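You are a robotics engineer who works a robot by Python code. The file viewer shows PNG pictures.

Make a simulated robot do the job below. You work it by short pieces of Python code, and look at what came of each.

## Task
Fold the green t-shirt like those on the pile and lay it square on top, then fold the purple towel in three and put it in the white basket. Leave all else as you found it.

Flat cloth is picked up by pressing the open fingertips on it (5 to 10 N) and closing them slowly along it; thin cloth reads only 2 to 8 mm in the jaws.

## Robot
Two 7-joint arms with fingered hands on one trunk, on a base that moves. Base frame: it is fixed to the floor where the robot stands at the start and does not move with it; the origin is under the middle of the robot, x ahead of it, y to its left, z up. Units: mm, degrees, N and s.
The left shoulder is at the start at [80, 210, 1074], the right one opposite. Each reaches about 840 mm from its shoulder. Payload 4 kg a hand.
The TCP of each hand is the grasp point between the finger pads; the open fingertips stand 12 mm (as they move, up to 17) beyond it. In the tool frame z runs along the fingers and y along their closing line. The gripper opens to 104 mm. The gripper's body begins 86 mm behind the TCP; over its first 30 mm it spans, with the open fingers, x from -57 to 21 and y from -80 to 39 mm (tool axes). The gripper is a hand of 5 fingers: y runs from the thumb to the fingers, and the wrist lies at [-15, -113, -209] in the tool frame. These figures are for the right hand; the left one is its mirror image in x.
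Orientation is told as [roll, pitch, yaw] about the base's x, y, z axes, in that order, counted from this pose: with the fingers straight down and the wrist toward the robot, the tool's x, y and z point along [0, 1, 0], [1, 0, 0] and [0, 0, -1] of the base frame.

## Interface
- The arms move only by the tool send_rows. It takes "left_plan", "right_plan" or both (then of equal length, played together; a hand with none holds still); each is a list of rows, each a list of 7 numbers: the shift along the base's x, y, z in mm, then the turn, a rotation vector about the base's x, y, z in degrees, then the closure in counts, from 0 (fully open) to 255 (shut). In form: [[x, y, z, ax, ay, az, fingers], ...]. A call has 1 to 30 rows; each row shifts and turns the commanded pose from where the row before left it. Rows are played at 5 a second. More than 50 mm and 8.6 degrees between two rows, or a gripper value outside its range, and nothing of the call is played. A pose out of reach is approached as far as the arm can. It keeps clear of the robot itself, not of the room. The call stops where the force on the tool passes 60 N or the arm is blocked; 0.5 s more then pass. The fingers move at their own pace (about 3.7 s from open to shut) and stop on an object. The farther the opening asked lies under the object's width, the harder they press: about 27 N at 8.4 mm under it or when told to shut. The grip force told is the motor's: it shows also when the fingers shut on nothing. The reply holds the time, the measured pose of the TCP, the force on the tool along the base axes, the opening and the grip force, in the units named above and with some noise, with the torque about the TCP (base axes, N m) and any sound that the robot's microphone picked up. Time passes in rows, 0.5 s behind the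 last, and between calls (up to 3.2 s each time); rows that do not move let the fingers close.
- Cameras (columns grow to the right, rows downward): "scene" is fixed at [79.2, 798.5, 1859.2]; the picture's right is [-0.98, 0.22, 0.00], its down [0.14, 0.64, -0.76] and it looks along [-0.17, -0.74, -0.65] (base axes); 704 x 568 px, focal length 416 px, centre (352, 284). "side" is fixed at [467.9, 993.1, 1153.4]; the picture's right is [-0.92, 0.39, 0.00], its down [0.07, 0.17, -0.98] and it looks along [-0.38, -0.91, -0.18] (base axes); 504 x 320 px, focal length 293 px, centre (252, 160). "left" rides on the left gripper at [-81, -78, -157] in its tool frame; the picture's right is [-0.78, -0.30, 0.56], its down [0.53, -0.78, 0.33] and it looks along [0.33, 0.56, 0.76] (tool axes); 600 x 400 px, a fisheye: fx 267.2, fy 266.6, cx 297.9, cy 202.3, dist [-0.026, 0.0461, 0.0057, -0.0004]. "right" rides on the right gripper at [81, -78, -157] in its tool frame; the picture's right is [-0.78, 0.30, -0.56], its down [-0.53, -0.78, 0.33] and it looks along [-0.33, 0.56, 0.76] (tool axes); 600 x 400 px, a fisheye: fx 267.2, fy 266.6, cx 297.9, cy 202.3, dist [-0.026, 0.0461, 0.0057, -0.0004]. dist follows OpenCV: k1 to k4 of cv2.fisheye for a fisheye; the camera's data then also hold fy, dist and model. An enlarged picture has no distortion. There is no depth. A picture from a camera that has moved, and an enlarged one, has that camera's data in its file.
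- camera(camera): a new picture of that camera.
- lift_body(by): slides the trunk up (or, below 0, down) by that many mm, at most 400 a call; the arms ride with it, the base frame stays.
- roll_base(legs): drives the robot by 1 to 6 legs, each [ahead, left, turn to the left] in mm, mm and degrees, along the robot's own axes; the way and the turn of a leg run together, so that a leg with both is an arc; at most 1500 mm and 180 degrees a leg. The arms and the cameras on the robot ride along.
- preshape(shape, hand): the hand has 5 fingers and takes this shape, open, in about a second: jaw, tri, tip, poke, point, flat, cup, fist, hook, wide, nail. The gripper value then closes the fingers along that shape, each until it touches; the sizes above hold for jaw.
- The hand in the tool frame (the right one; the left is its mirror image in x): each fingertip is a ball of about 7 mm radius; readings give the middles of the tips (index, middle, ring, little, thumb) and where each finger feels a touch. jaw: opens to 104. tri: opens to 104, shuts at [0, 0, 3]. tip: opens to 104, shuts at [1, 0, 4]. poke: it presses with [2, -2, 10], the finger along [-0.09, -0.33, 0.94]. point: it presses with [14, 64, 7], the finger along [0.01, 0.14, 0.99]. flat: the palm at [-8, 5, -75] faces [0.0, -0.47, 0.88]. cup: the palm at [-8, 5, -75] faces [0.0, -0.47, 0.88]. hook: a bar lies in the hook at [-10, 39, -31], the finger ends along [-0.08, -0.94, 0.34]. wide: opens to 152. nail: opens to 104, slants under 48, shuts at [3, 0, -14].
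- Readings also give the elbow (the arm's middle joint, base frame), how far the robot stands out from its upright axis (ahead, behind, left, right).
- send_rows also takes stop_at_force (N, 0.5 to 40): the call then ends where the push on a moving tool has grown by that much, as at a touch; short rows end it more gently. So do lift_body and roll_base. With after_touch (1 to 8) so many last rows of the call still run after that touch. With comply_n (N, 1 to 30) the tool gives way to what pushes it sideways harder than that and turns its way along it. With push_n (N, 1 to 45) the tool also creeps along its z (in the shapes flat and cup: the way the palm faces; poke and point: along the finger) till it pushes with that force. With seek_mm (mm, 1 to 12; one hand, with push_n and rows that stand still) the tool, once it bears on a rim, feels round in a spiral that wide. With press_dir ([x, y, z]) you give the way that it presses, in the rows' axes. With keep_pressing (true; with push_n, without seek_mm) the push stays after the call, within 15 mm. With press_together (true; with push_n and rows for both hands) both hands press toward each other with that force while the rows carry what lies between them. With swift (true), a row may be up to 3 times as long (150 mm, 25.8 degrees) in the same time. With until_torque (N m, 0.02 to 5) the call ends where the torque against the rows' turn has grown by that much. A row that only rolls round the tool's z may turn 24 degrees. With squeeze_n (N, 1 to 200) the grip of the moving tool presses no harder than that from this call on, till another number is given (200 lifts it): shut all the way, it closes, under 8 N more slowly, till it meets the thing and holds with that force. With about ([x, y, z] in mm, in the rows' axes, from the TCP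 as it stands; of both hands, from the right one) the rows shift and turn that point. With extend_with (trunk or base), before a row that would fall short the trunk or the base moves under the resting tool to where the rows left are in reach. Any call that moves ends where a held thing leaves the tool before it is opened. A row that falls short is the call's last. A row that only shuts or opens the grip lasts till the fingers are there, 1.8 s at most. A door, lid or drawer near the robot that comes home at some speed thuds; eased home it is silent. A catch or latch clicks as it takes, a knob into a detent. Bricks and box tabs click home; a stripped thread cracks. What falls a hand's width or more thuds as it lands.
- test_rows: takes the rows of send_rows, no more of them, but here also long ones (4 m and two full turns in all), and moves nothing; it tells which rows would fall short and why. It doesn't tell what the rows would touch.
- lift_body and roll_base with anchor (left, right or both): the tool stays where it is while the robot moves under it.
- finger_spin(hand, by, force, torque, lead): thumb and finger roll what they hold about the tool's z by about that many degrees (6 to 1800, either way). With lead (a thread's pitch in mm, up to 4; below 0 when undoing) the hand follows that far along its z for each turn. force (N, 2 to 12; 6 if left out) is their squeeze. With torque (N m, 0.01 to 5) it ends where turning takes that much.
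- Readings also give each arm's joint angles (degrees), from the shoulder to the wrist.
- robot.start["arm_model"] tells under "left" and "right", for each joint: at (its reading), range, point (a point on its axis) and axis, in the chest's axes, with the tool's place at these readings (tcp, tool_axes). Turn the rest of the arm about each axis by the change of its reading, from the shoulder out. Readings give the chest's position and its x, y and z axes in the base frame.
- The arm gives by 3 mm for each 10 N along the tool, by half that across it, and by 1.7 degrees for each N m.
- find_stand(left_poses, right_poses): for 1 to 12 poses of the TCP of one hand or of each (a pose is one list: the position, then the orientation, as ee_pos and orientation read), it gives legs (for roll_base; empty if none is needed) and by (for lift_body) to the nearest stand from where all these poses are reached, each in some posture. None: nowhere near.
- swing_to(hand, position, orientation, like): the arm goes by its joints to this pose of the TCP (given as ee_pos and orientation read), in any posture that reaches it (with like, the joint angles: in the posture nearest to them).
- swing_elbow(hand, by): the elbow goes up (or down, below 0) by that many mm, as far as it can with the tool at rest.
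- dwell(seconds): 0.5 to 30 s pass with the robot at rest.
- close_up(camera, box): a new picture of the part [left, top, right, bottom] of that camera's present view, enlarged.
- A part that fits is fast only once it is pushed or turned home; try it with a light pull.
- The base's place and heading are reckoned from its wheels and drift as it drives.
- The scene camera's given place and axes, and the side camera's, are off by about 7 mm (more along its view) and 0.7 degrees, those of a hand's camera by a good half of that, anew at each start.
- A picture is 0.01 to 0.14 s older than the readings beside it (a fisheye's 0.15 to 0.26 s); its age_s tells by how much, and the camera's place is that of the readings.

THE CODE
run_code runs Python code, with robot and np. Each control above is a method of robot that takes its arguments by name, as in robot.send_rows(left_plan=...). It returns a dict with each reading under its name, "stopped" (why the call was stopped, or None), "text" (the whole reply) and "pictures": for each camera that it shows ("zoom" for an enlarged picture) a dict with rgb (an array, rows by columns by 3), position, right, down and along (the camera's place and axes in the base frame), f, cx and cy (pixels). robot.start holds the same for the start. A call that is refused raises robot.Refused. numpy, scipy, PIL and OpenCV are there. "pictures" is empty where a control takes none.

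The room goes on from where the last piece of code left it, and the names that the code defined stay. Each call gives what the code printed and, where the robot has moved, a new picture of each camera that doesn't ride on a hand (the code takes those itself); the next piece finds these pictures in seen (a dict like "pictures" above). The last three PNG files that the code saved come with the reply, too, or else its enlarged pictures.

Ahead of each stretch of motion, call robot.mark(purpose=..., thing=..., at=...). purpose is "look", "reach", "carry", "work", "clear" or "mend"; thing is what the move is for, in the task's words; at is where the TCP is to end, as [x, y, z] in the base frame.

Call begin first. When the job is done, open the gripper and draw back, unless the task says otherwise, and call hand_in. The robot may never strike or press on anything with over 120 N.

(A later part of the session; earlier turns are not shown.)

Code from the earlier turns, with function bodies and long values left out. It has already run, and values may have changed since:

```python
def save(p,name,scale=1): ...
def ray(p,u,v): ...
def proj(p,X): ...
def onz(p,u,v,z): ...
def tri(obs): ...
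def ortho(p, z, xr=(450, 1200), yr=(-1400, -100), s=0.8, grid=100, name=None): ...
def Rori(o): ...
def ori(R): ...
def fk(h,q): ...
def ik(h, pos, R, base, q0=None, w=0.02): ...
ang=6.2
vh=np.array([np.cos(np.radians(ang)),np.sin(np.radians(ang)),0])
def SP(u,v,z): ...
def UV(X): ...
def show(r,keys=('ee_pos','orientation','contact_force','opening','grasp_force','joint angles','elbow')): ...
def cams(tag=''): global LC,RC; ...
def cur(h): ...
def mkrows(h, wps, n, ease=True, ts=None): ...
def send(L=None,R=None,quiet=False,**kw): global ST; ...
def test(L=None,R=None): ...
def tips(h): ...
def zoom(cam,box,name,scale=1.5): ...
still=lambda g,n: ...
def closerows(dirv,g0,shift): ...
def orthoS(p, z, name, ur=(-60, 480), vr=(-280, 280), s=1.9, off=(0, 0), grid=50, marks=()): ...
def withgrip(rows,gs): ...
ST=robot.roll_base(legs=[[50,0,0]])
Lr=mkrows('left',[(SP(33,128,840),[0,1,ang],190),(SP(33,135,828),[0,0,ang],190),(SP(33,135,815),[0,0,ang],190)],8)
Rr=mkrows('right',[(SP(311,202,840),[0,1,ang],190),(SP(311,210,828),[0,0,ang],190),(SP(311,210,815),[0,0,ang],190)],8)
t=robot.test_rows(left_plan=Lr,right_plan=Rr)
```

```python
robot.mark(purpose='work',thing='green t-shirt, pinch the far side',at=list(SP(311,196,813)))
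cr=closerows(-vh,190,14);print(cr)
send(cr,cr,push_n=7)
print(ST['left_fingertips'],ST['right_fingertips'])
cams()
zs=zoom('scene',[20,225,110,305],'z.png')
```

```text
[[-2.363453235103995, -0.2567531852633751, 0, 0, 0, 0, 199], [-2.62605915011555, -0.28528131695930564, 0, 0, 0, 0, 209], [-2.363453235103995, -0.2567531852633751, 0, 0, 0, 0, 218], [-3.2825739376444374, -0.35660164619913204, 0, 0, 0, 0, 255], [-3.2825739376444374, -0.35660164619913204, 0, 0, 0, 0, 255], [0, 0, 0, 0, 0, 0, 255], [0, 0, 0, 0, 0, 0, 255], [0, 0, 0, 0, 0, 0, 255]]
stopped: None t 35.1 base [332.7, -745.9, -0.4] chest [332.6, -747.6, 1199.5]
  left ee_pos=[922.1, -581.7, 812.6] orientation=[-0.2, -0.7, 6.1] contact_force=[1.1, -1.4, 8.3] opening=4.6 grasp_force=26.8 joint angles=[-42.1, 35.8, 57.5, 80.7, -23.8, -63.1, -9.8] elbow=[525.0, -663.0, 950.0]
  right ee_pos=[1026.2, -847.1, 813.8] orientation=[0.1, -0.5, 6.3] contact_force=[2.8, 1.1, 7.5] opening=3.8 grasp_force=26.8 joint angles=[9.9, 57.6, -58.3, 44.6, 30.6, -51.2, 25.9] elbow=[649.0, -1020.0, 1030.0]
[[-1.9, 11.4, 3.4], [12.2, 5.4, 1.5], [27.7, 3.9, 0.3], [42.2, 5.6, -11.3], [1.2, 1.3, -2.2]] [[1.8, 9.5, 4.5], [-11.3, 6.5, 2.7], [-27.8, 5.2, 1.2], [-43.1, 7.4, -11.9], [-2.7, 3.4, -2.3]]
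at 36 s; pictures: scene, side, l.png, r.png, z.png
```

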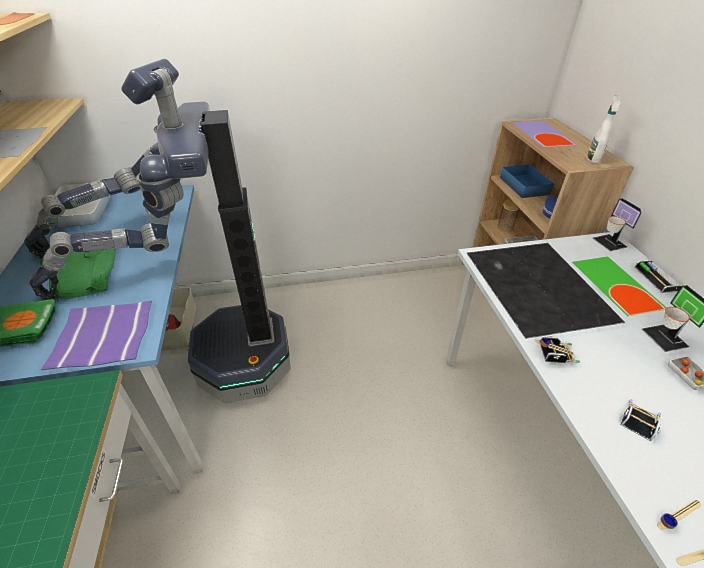

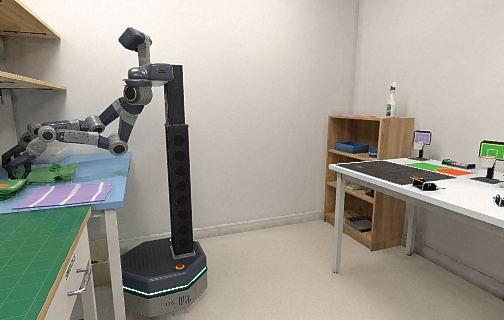

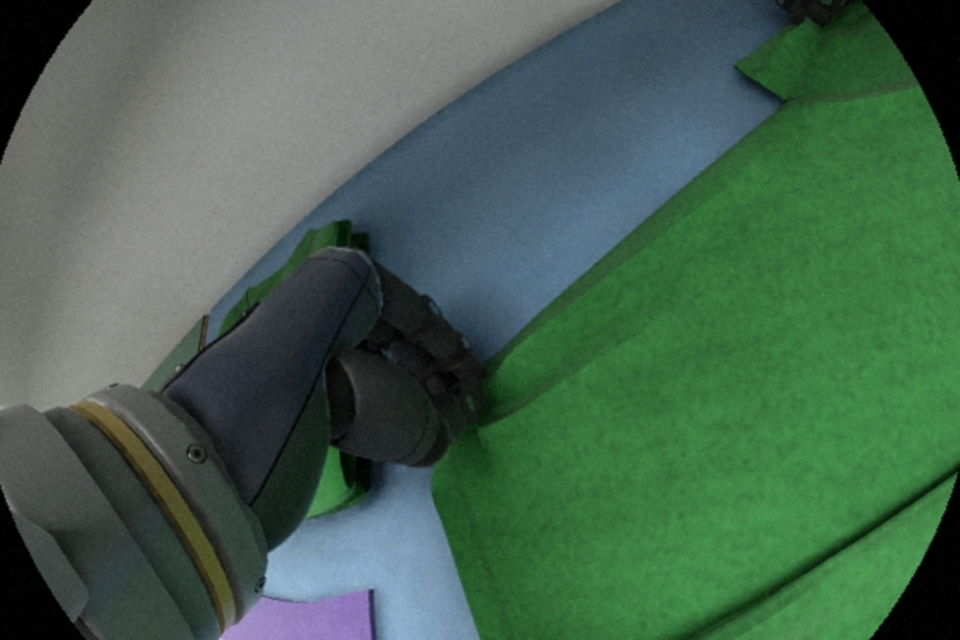

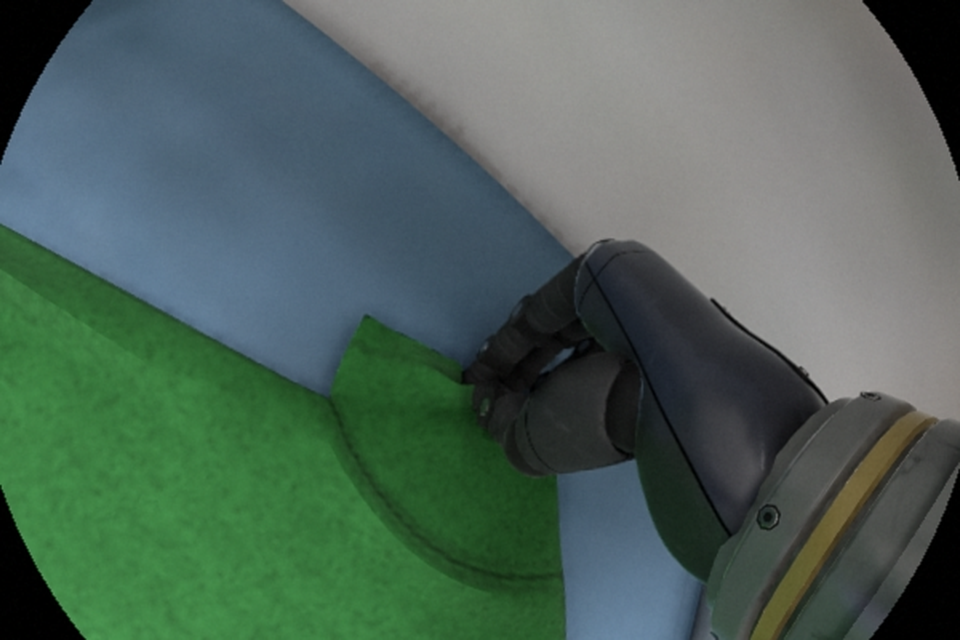

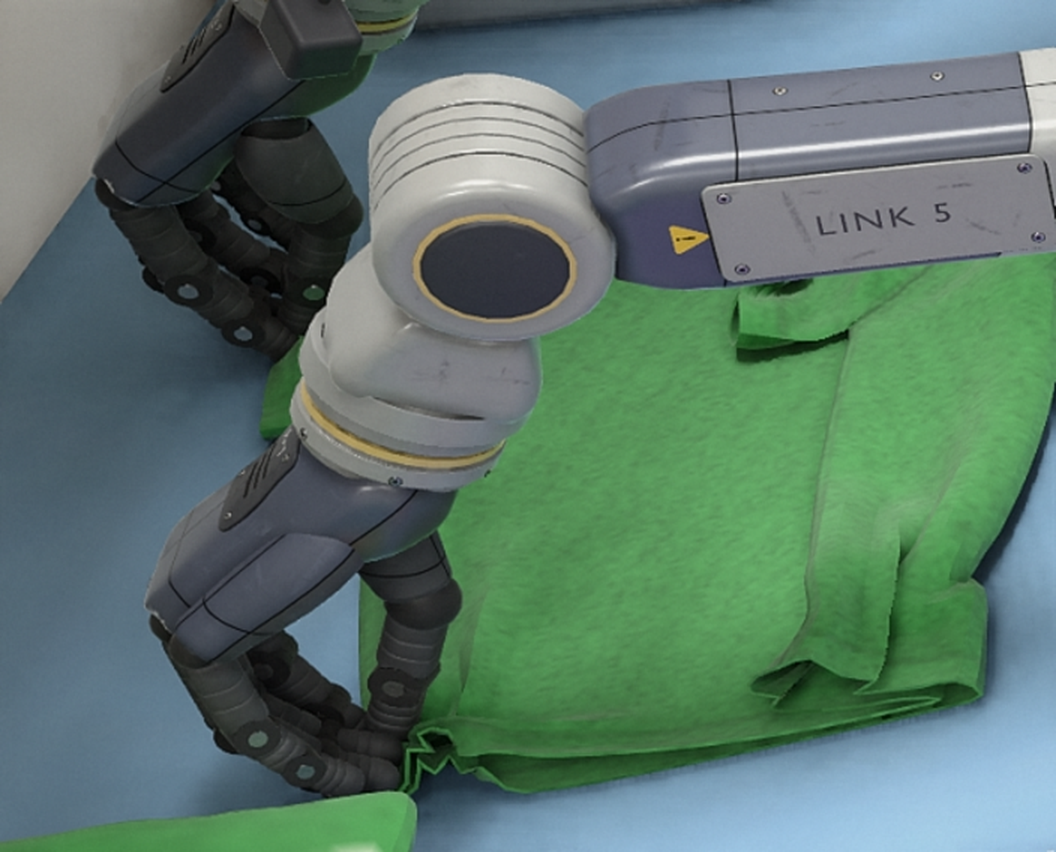

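```python
robot.mark(purpose='work',thing='green t-shirt, fold the far side in',at=list(SP(311,-20,842)))
Lr=mkrows('left',[(SP(33,114,832),[0,-4,ang],255),(SP(33,98,849),[0,-14,ang],255),(SP(33,78,845),[0,-25,ang],255)],14,ts=[.3,.65,1])
Rr=mkrows('right',[(SP(311,168,864),[0,-4,ang],255),(SP(311,105,916),[0,-14,ang],255),(SP(311,35,888),[0,-25,ang],255)],14,ts=[.3,.65,1])
t=robot.test_rows(left_plan=Lr,right_plan=Rr);print(t['text'][:100])
if 'every row is in reach' in t['text']:
    send(Lr,Rr)
cams()
zs=zoom('scene',[25,215,135,305],'z.png')
orthoS(RC,808,'o2.png',marks=(-80,94),vr=(-200,200));save(LC,'l.png',1.6);save(zs,'z.png',1.5)
```

```text
every row is in reach
left fingertips at the last pose, as now bent (base frame): [[890.0, -585.0, 8
stopped: None t 39.7 base [332.8, -745.9, -0.4] chest [333.8, -746.9, 1199.5]
  left ee_pos=[878.3, -582.7, 839.6] orientation=[0.2, -24.5, 6.2] contact_force=[-3.2, 1.0, 0.4] opening=1.5 grasp_force=27.5 joint angles=[-69.4, 3.3, 61.7, 100.9, -21.3, -43.1, 20.3] elbow=[400.0, -551.0, 900.0]
  right ee_pos=[866.2, -866.8, 883.3] orientation=[0.1, -24.2, 5.9] contact_force=[1.7, -0.1, 0.2] opening=0.6 grasp_force=27.0 joint angles=[57.8, 18.3, -82.5, 107.3, -7.4, -52.9, 29.0] elbow=[440.0, -1046.0, 914.0]
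at 40 s; pictures: scene, side, o2.png, l.png, z.png
```

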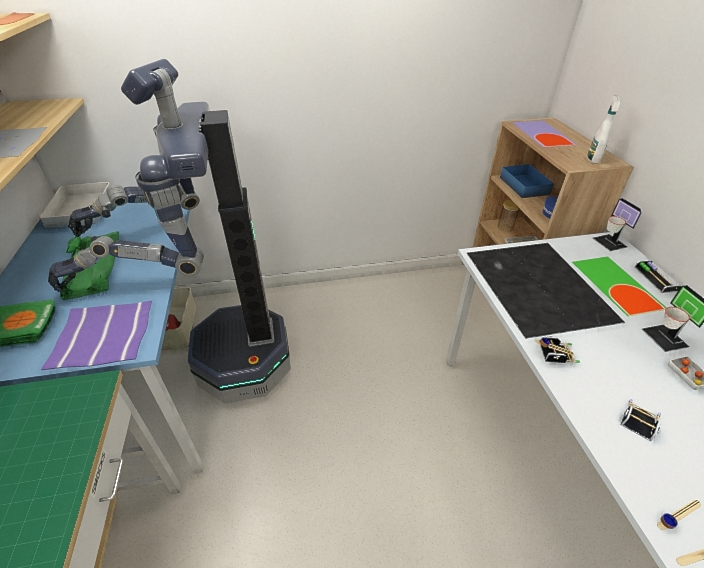

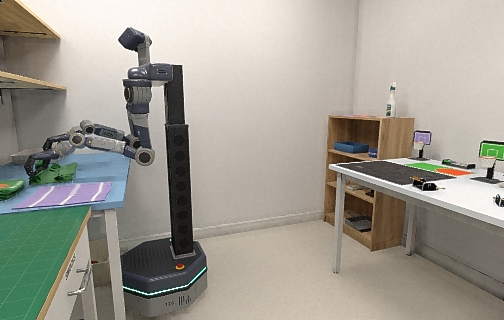

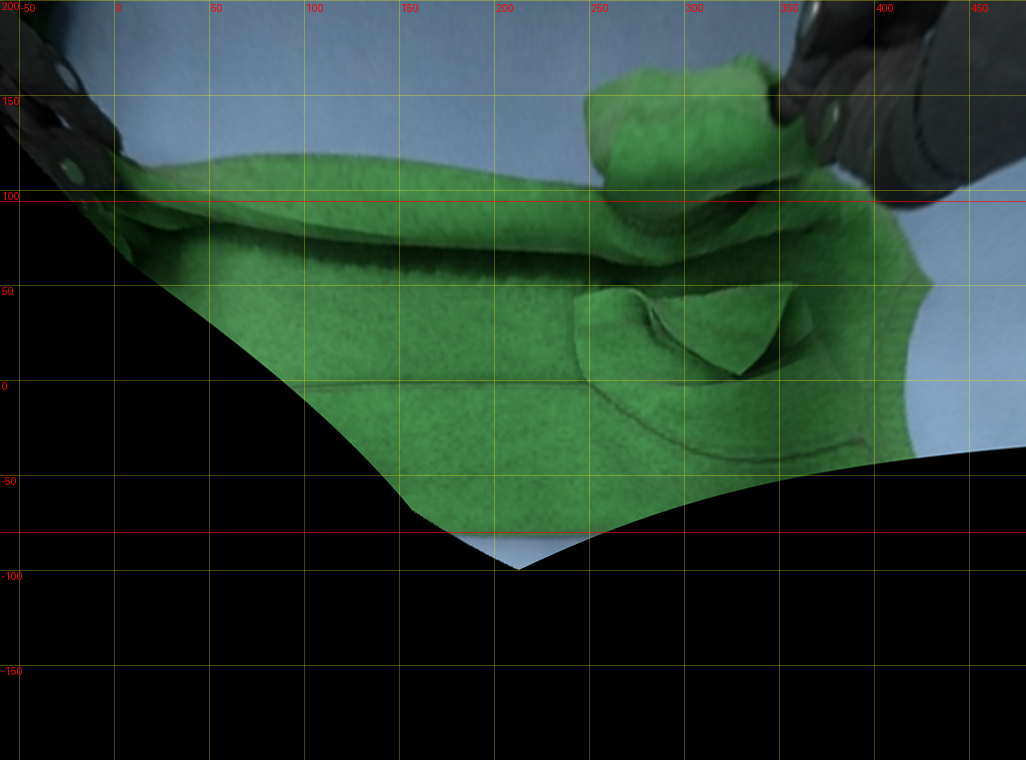

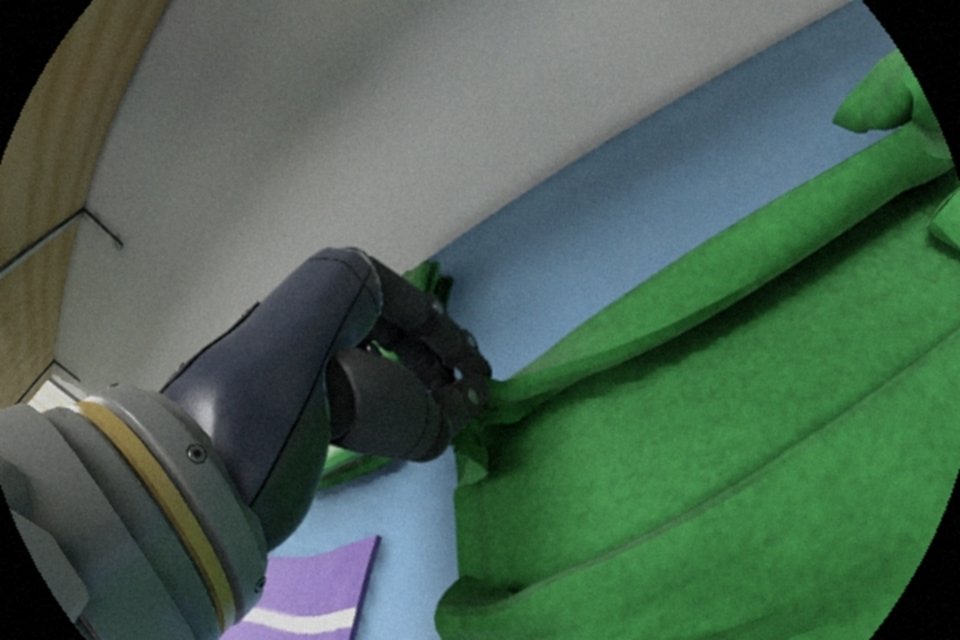

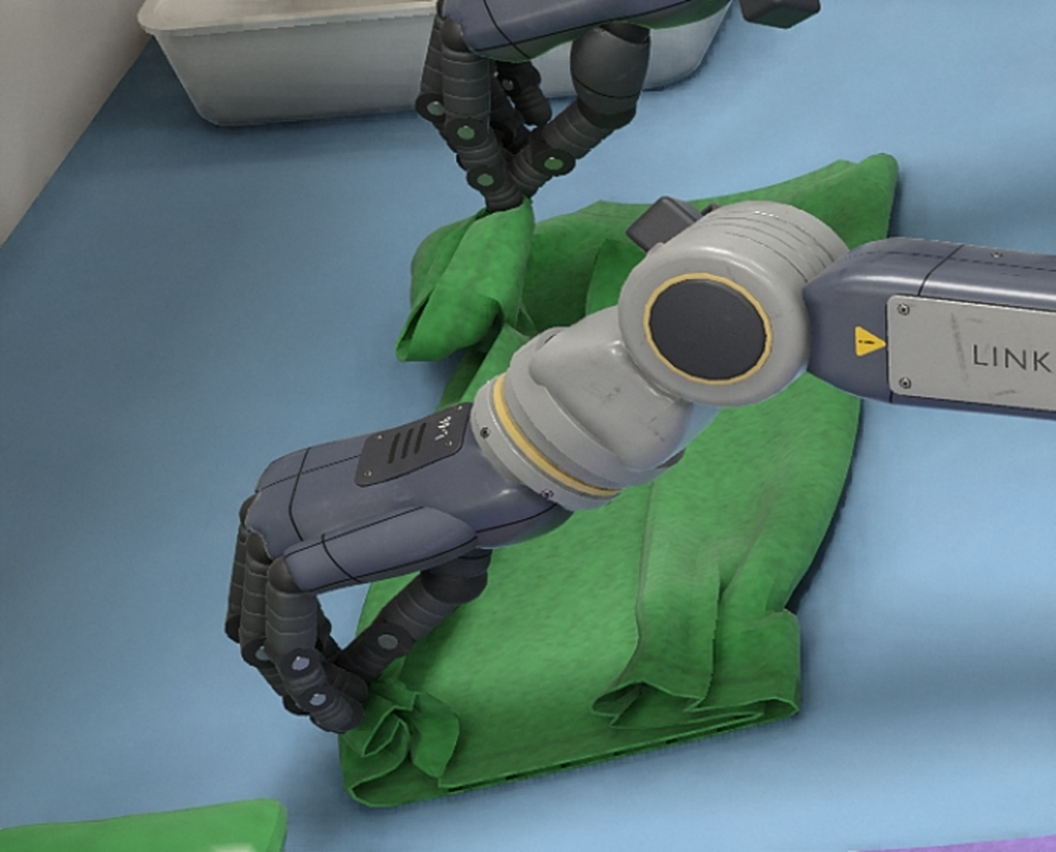

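```python
zs=zoom('scene',[50,225,100,265],'z.png')
zs2=zoom('scene',[48,268,98,308],'z2.png')
save(RC,'r.png',1.6)
print(UV(onz(zs2,*(np.array([0,0])),804)))
```

```text
[223. 176.]
at 40 s; pictures: z.png, z2.png, r.png
```

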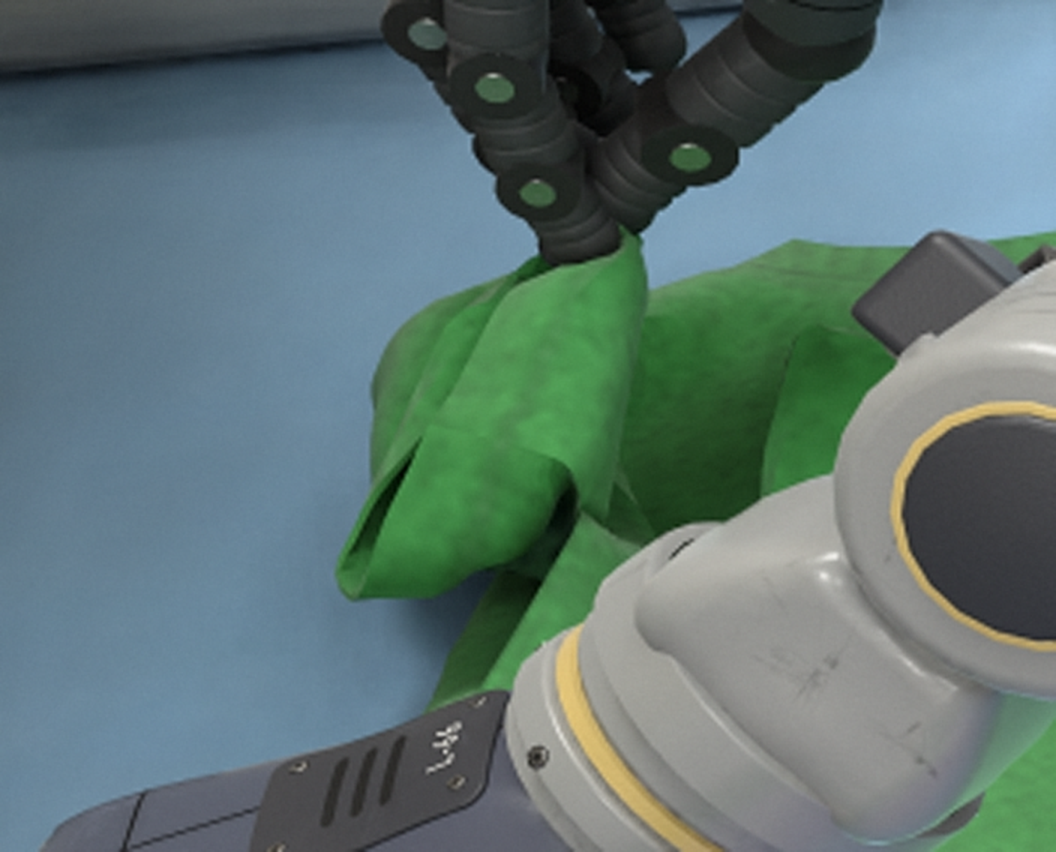

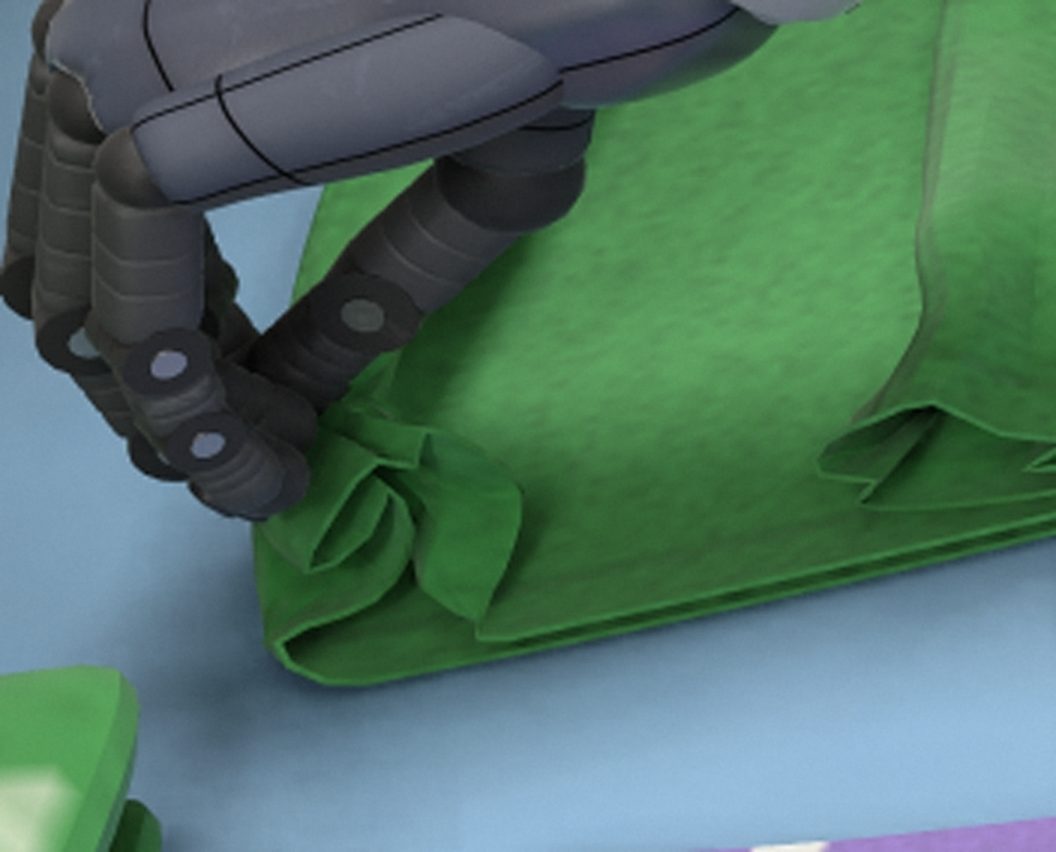

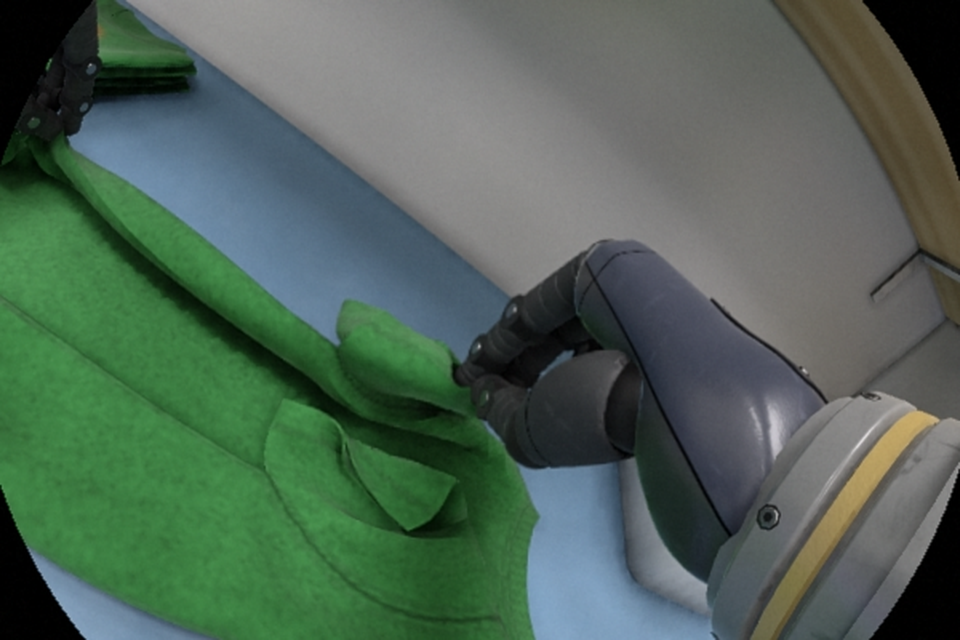

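```python
Lr=mkrows('left',[(SP(32,60,830),[0,-30,ang],255)],7)
Rr=mkrows('right',[(SP(311,0,866),[0,-29,ang],255),(SP(311,-24,846),[0,-30,ang],255)],7)
send(Lr,Rr)
cams()
zs=zoom('scene',[40,215,140,305],'z.png')
```

```text
stopped: None t 42.3 base [332.8, -745.9, -0.4] chest [333.1, -746.9, 1199.6]
  left ee_pos=[860.0, -585.2, 829.7] orientation=[0.3, -29.7, 6.1] contact_force=[-1.9, -0.5, -0.3] opening=0.0 grasp_force=27.4 joint angles=[-72.6, -9.6, 53.2, 101.6, -34.2, -39.5, 46.1] elbow=[381.0, -483.0, 906.0]
  right ee_pos=[805.7, -871.3, 845.9] orientation=[-0.3, -30.0, 6.5] contact_force=[2.1, -0.4, 1.6] opening=0.6 grasp_force=27.6 joint angles=[96.5, 26.6, -131.8, 111.5, -29.8, -40.9, 55.0] elbow=[376.0, -1101.0, 937.0]
at 43 s; pictures: scene, side, l.png, r.png, z.png
```

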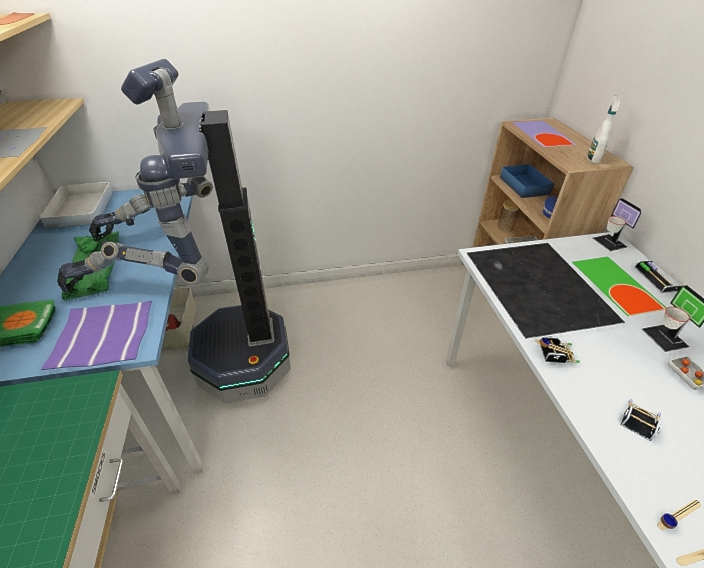

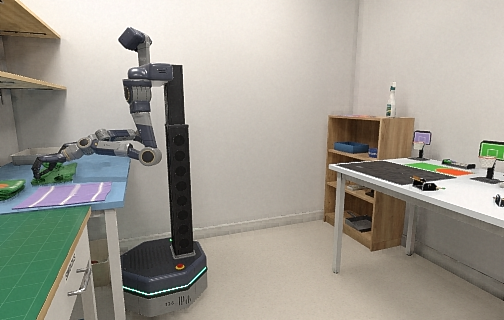

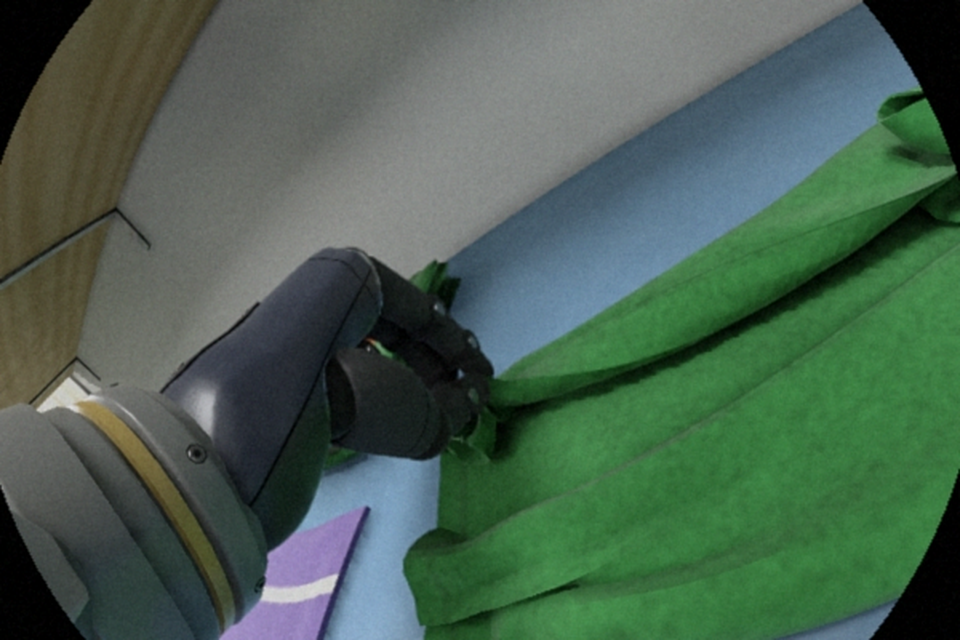

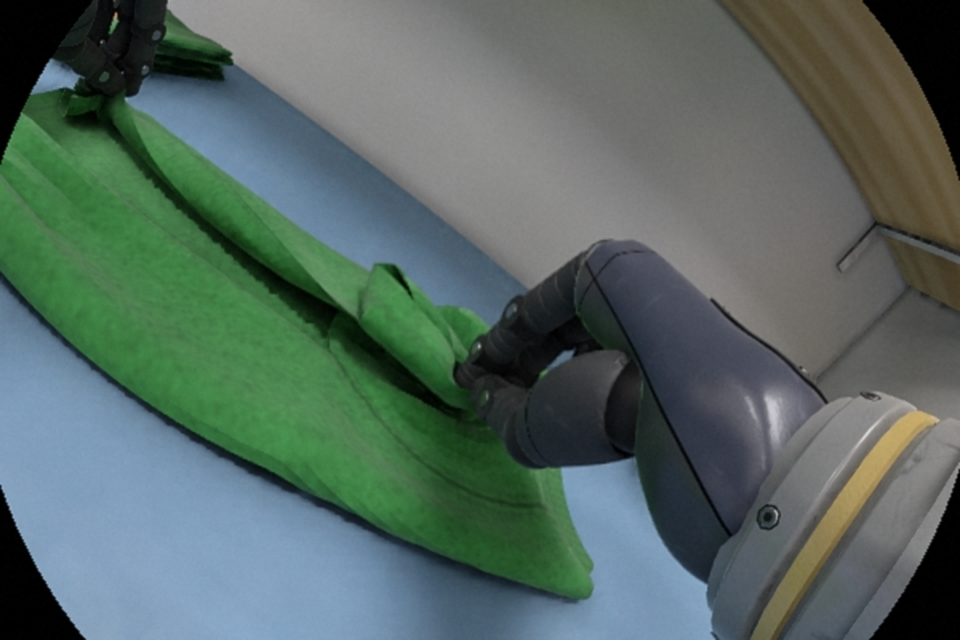

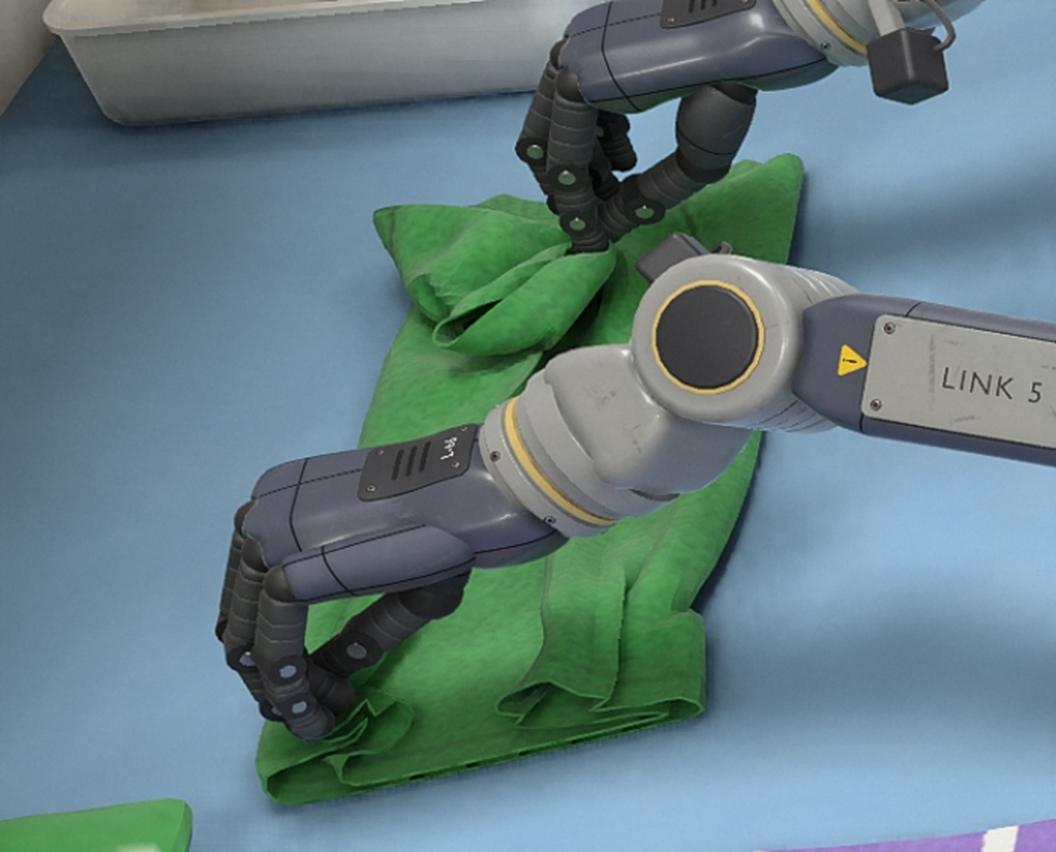

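```python
orthoS(zs,808,'o1.png',marks=(-80,94),vr=(-160,200));orthoS(RC,812,'o2.png',marks=(-80,94),vr=(-160,200));orthoS(LC,812,'o3.png',marks=(-80,94),vr=(-160,200))
```

```text
at 43 s; pictures: o1.png, o2.png, o3.png
```

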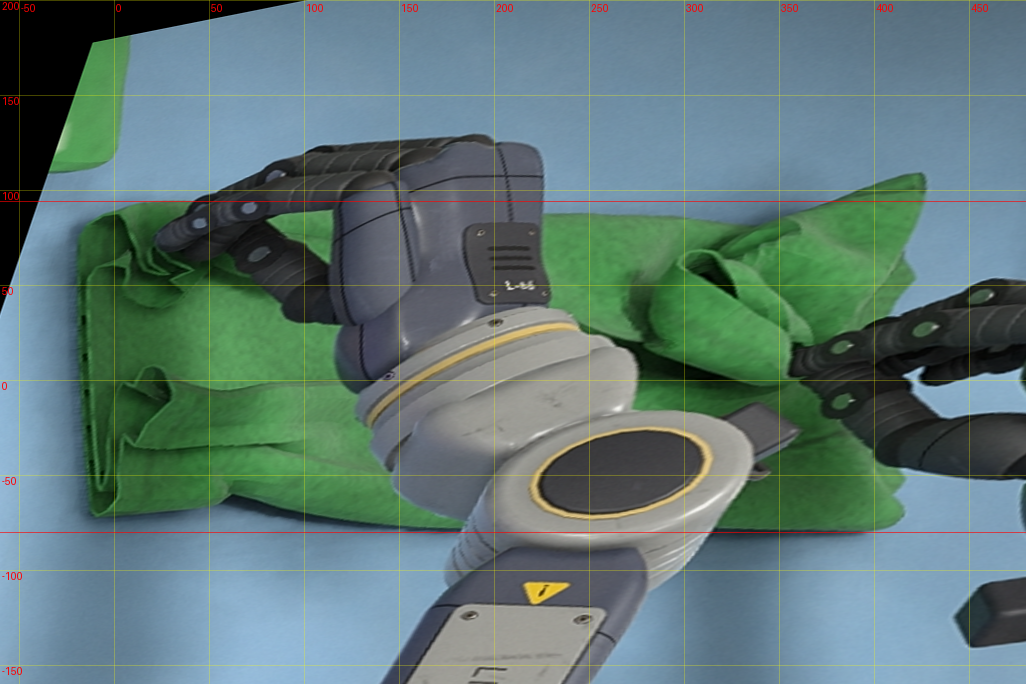

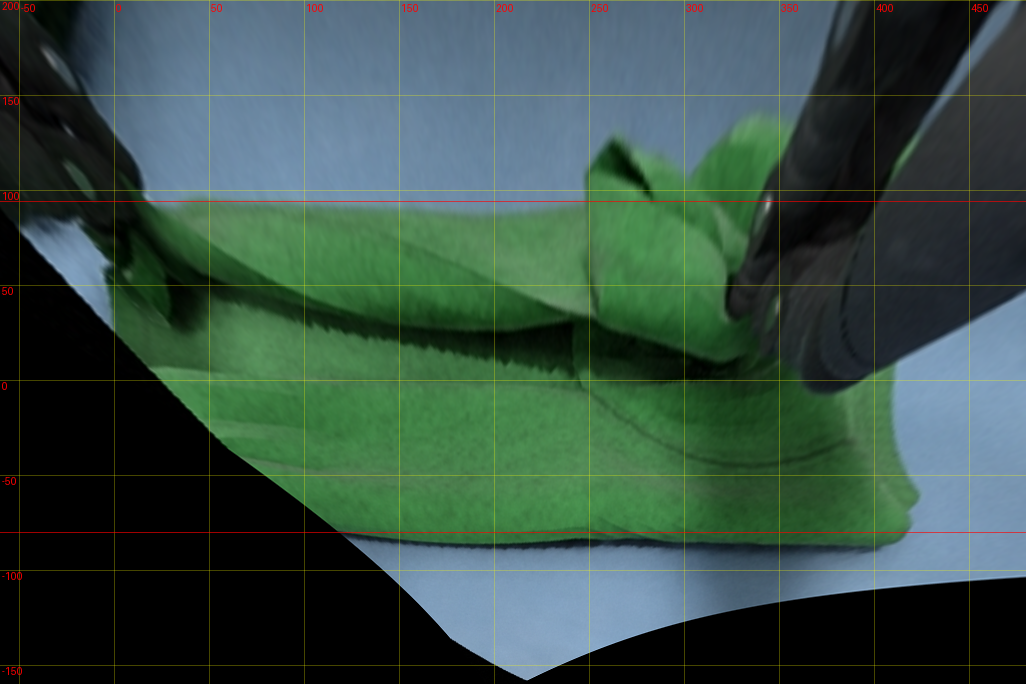

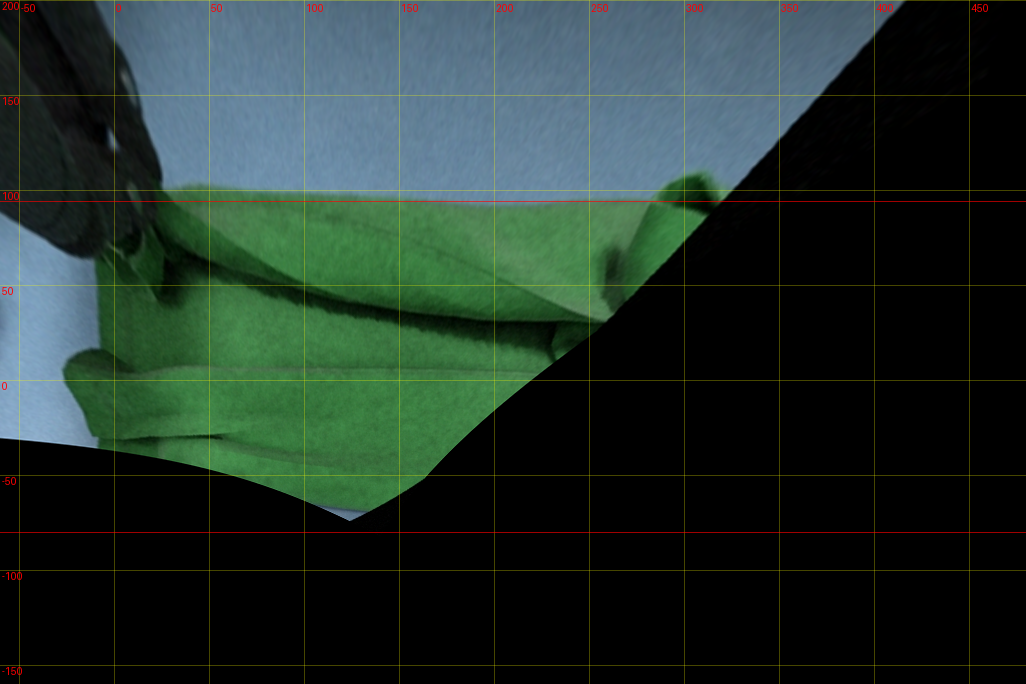

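```python
robot.mark(purpose='clear',thing='green t-shirt, far side',at=list(SP(320,-50,900)))
n=13
Lr=mkrows('left',[(SP(32,62,832),[0,-26,ang],190),(SP(32,40,829),[0,-14,ang],190),(SP(32,15,834),[0,-8,ang],190),(SP(36,-5,880),[0,-4,ang],190)],n,ease=False,ts=[.25,.5,.72,1])
Rr=mkrows('right',[(SP(311,-21,848),[0,-26,ang],190),(SP(311,-35,846),[0,-16,ang],190),(SP(311,-48,856),[0,-10,ang],190),(SP(320,-50,900),[0,-4,ang],190)],n,ease=False,ts=[.25,.5,.72,1])
withgrip(Lr,[190]*n);withgrip(Rr,[190]*n)
t=robot.test_rows(left_plan=Lr,right_plan=Rr);print(t['text'][:100])
if 'every row is in reach' in t['text']:
    send(Lr,Rr)
cams()
zs=zoom('scene',[40,215,140,305],'z.png')
```

```text
every row is in reach
left fingertips at the last pose, as now bent (base frame): [[810.0, -603.0, 8
stopped: None t 45.6 base [332.8, -745.9, -0.4] chest [333.8, -747.5, 1199.8]
  left ee_pos=[796.4, -597.8, 880.9] orientation=[-0.5, -4.3, 6.4] contact_force=[-2.0, -0.1, 0.0] opening=26.6 grasp_force=0.1 joint angles=[-69.2, 14.5, 63.9, 116.2, -18.2, -80.5, 4.6] elbow=[420.0, -606.0, 907.0]
  right ee_pos=[783.2, -884.1, 900.3] orientation=[0.1, -4.3, 6.2] contact_force=[1.7, -0.4, -1.1] opening=25.3 grasp_force=0.2 joint angles=[55.5, 30.5, -81.2, 119.4, 11.9, -84.4, 31.4] elbow=[476.0, -1093.0, 940.0]
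at 46 s; pictures: scene, side, l.png, r.png, z.png
```

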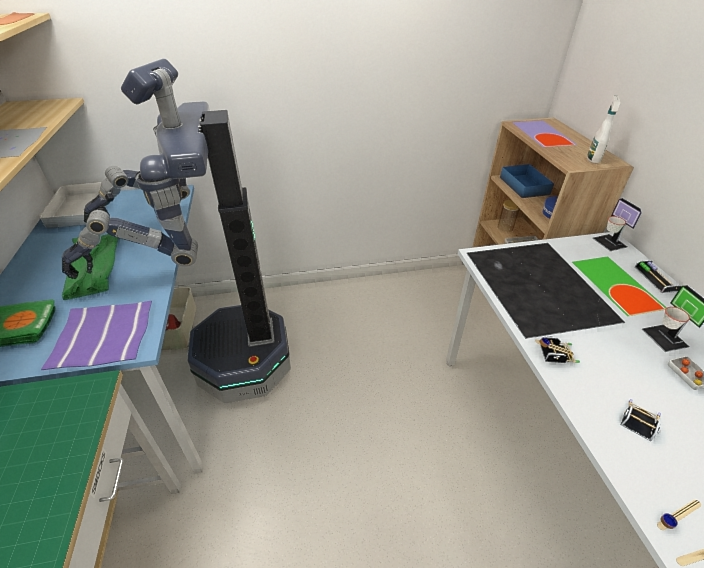

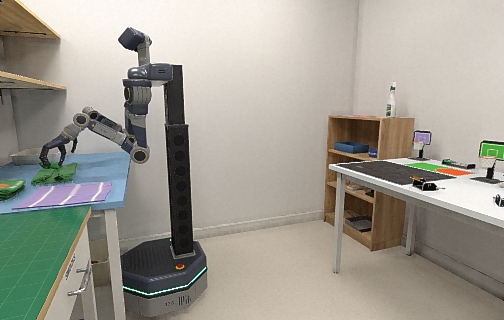

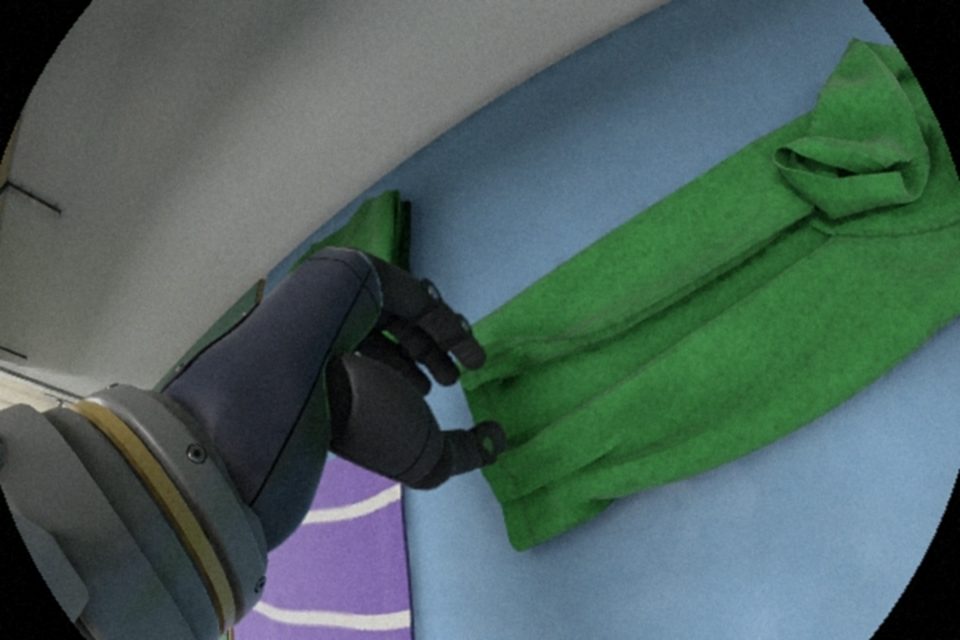

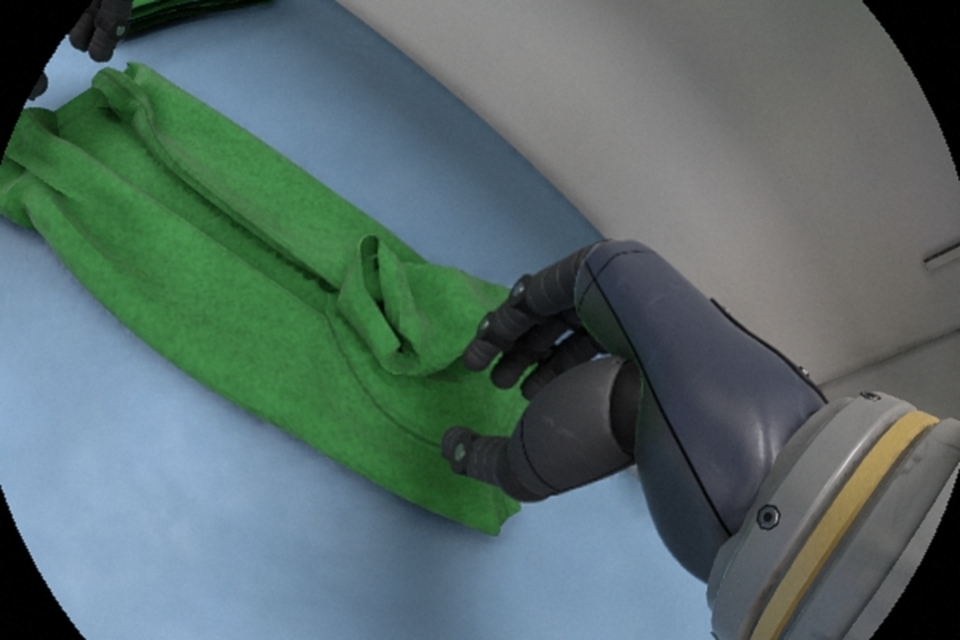

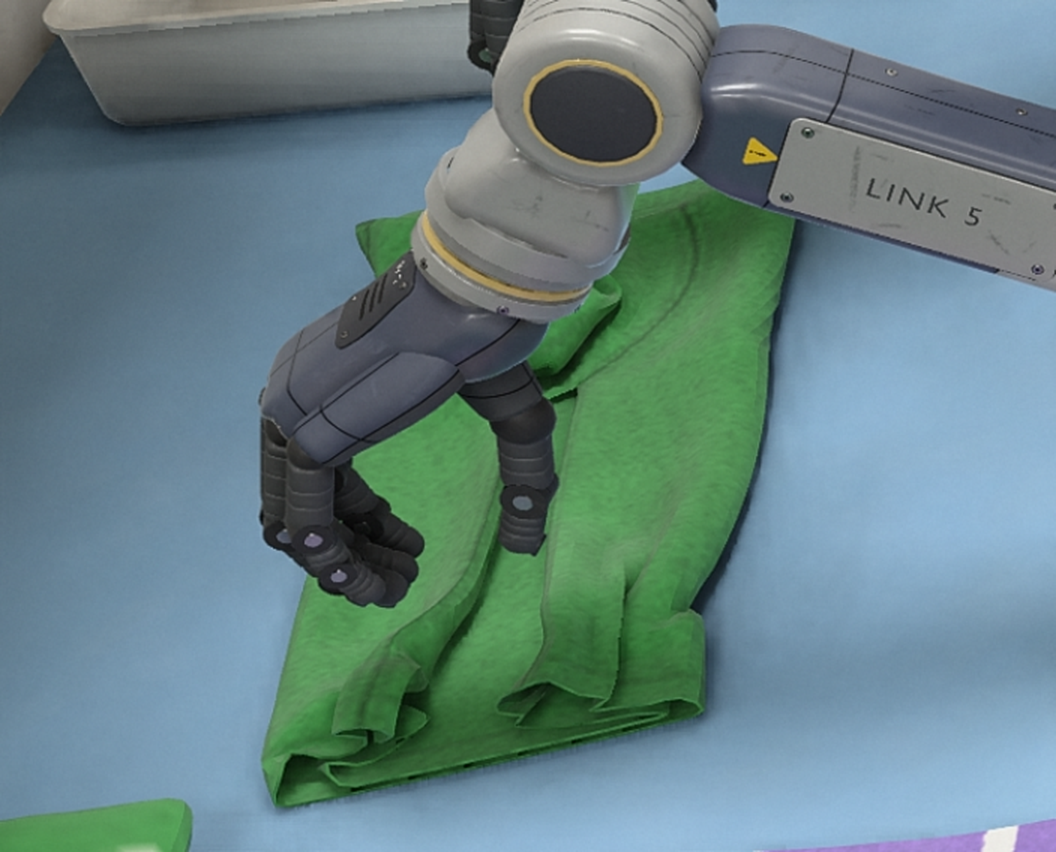

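```python
L3,R3=LC,RC
orthoS(LC,812,'o1.png',marks=(-80,94),vr=(-160,200));orthoS(RC,812,'o2.png',marks=(-80,94),vr=(-160,200))
def T(obs):
    X,e=tri(obs);return UV(X).tolist(),X[2],e
print('cuff low corner',T([(LC,777/1.6,155/1.6),(RC,368/1.6,238/1.6)]))
print('cuff other',T([(LC,912/1.6,195/1.6),(RC,400/1.6,372/1.6)]))
print('far shoulder',T([(LC,855/1.6,40/1.6),(zs,358/1.5,226/1.5)]))
print('pit near',T([(LC,833/1.6,236/1.6),(RC,327/1.6,313/1.6)]))
zz=zoom('left',[450,0,600,170],'z.png')
```

```text
cuff low corner ([244.0, 56.0], np.float64(830.6), [0.6, 0.6])
cuff other ([314.0, 2.0], np.float64(792.0), [1.9, 1.9])
far shoulder ([362.0, 94.0], np.float64(836.5), [1.0, 1.0])
pit near ([249.0, 10.0], np.float64(794.8), [1.3, 1.3])
at 46 s; pictures: o1.png, o2.png, z.png
```

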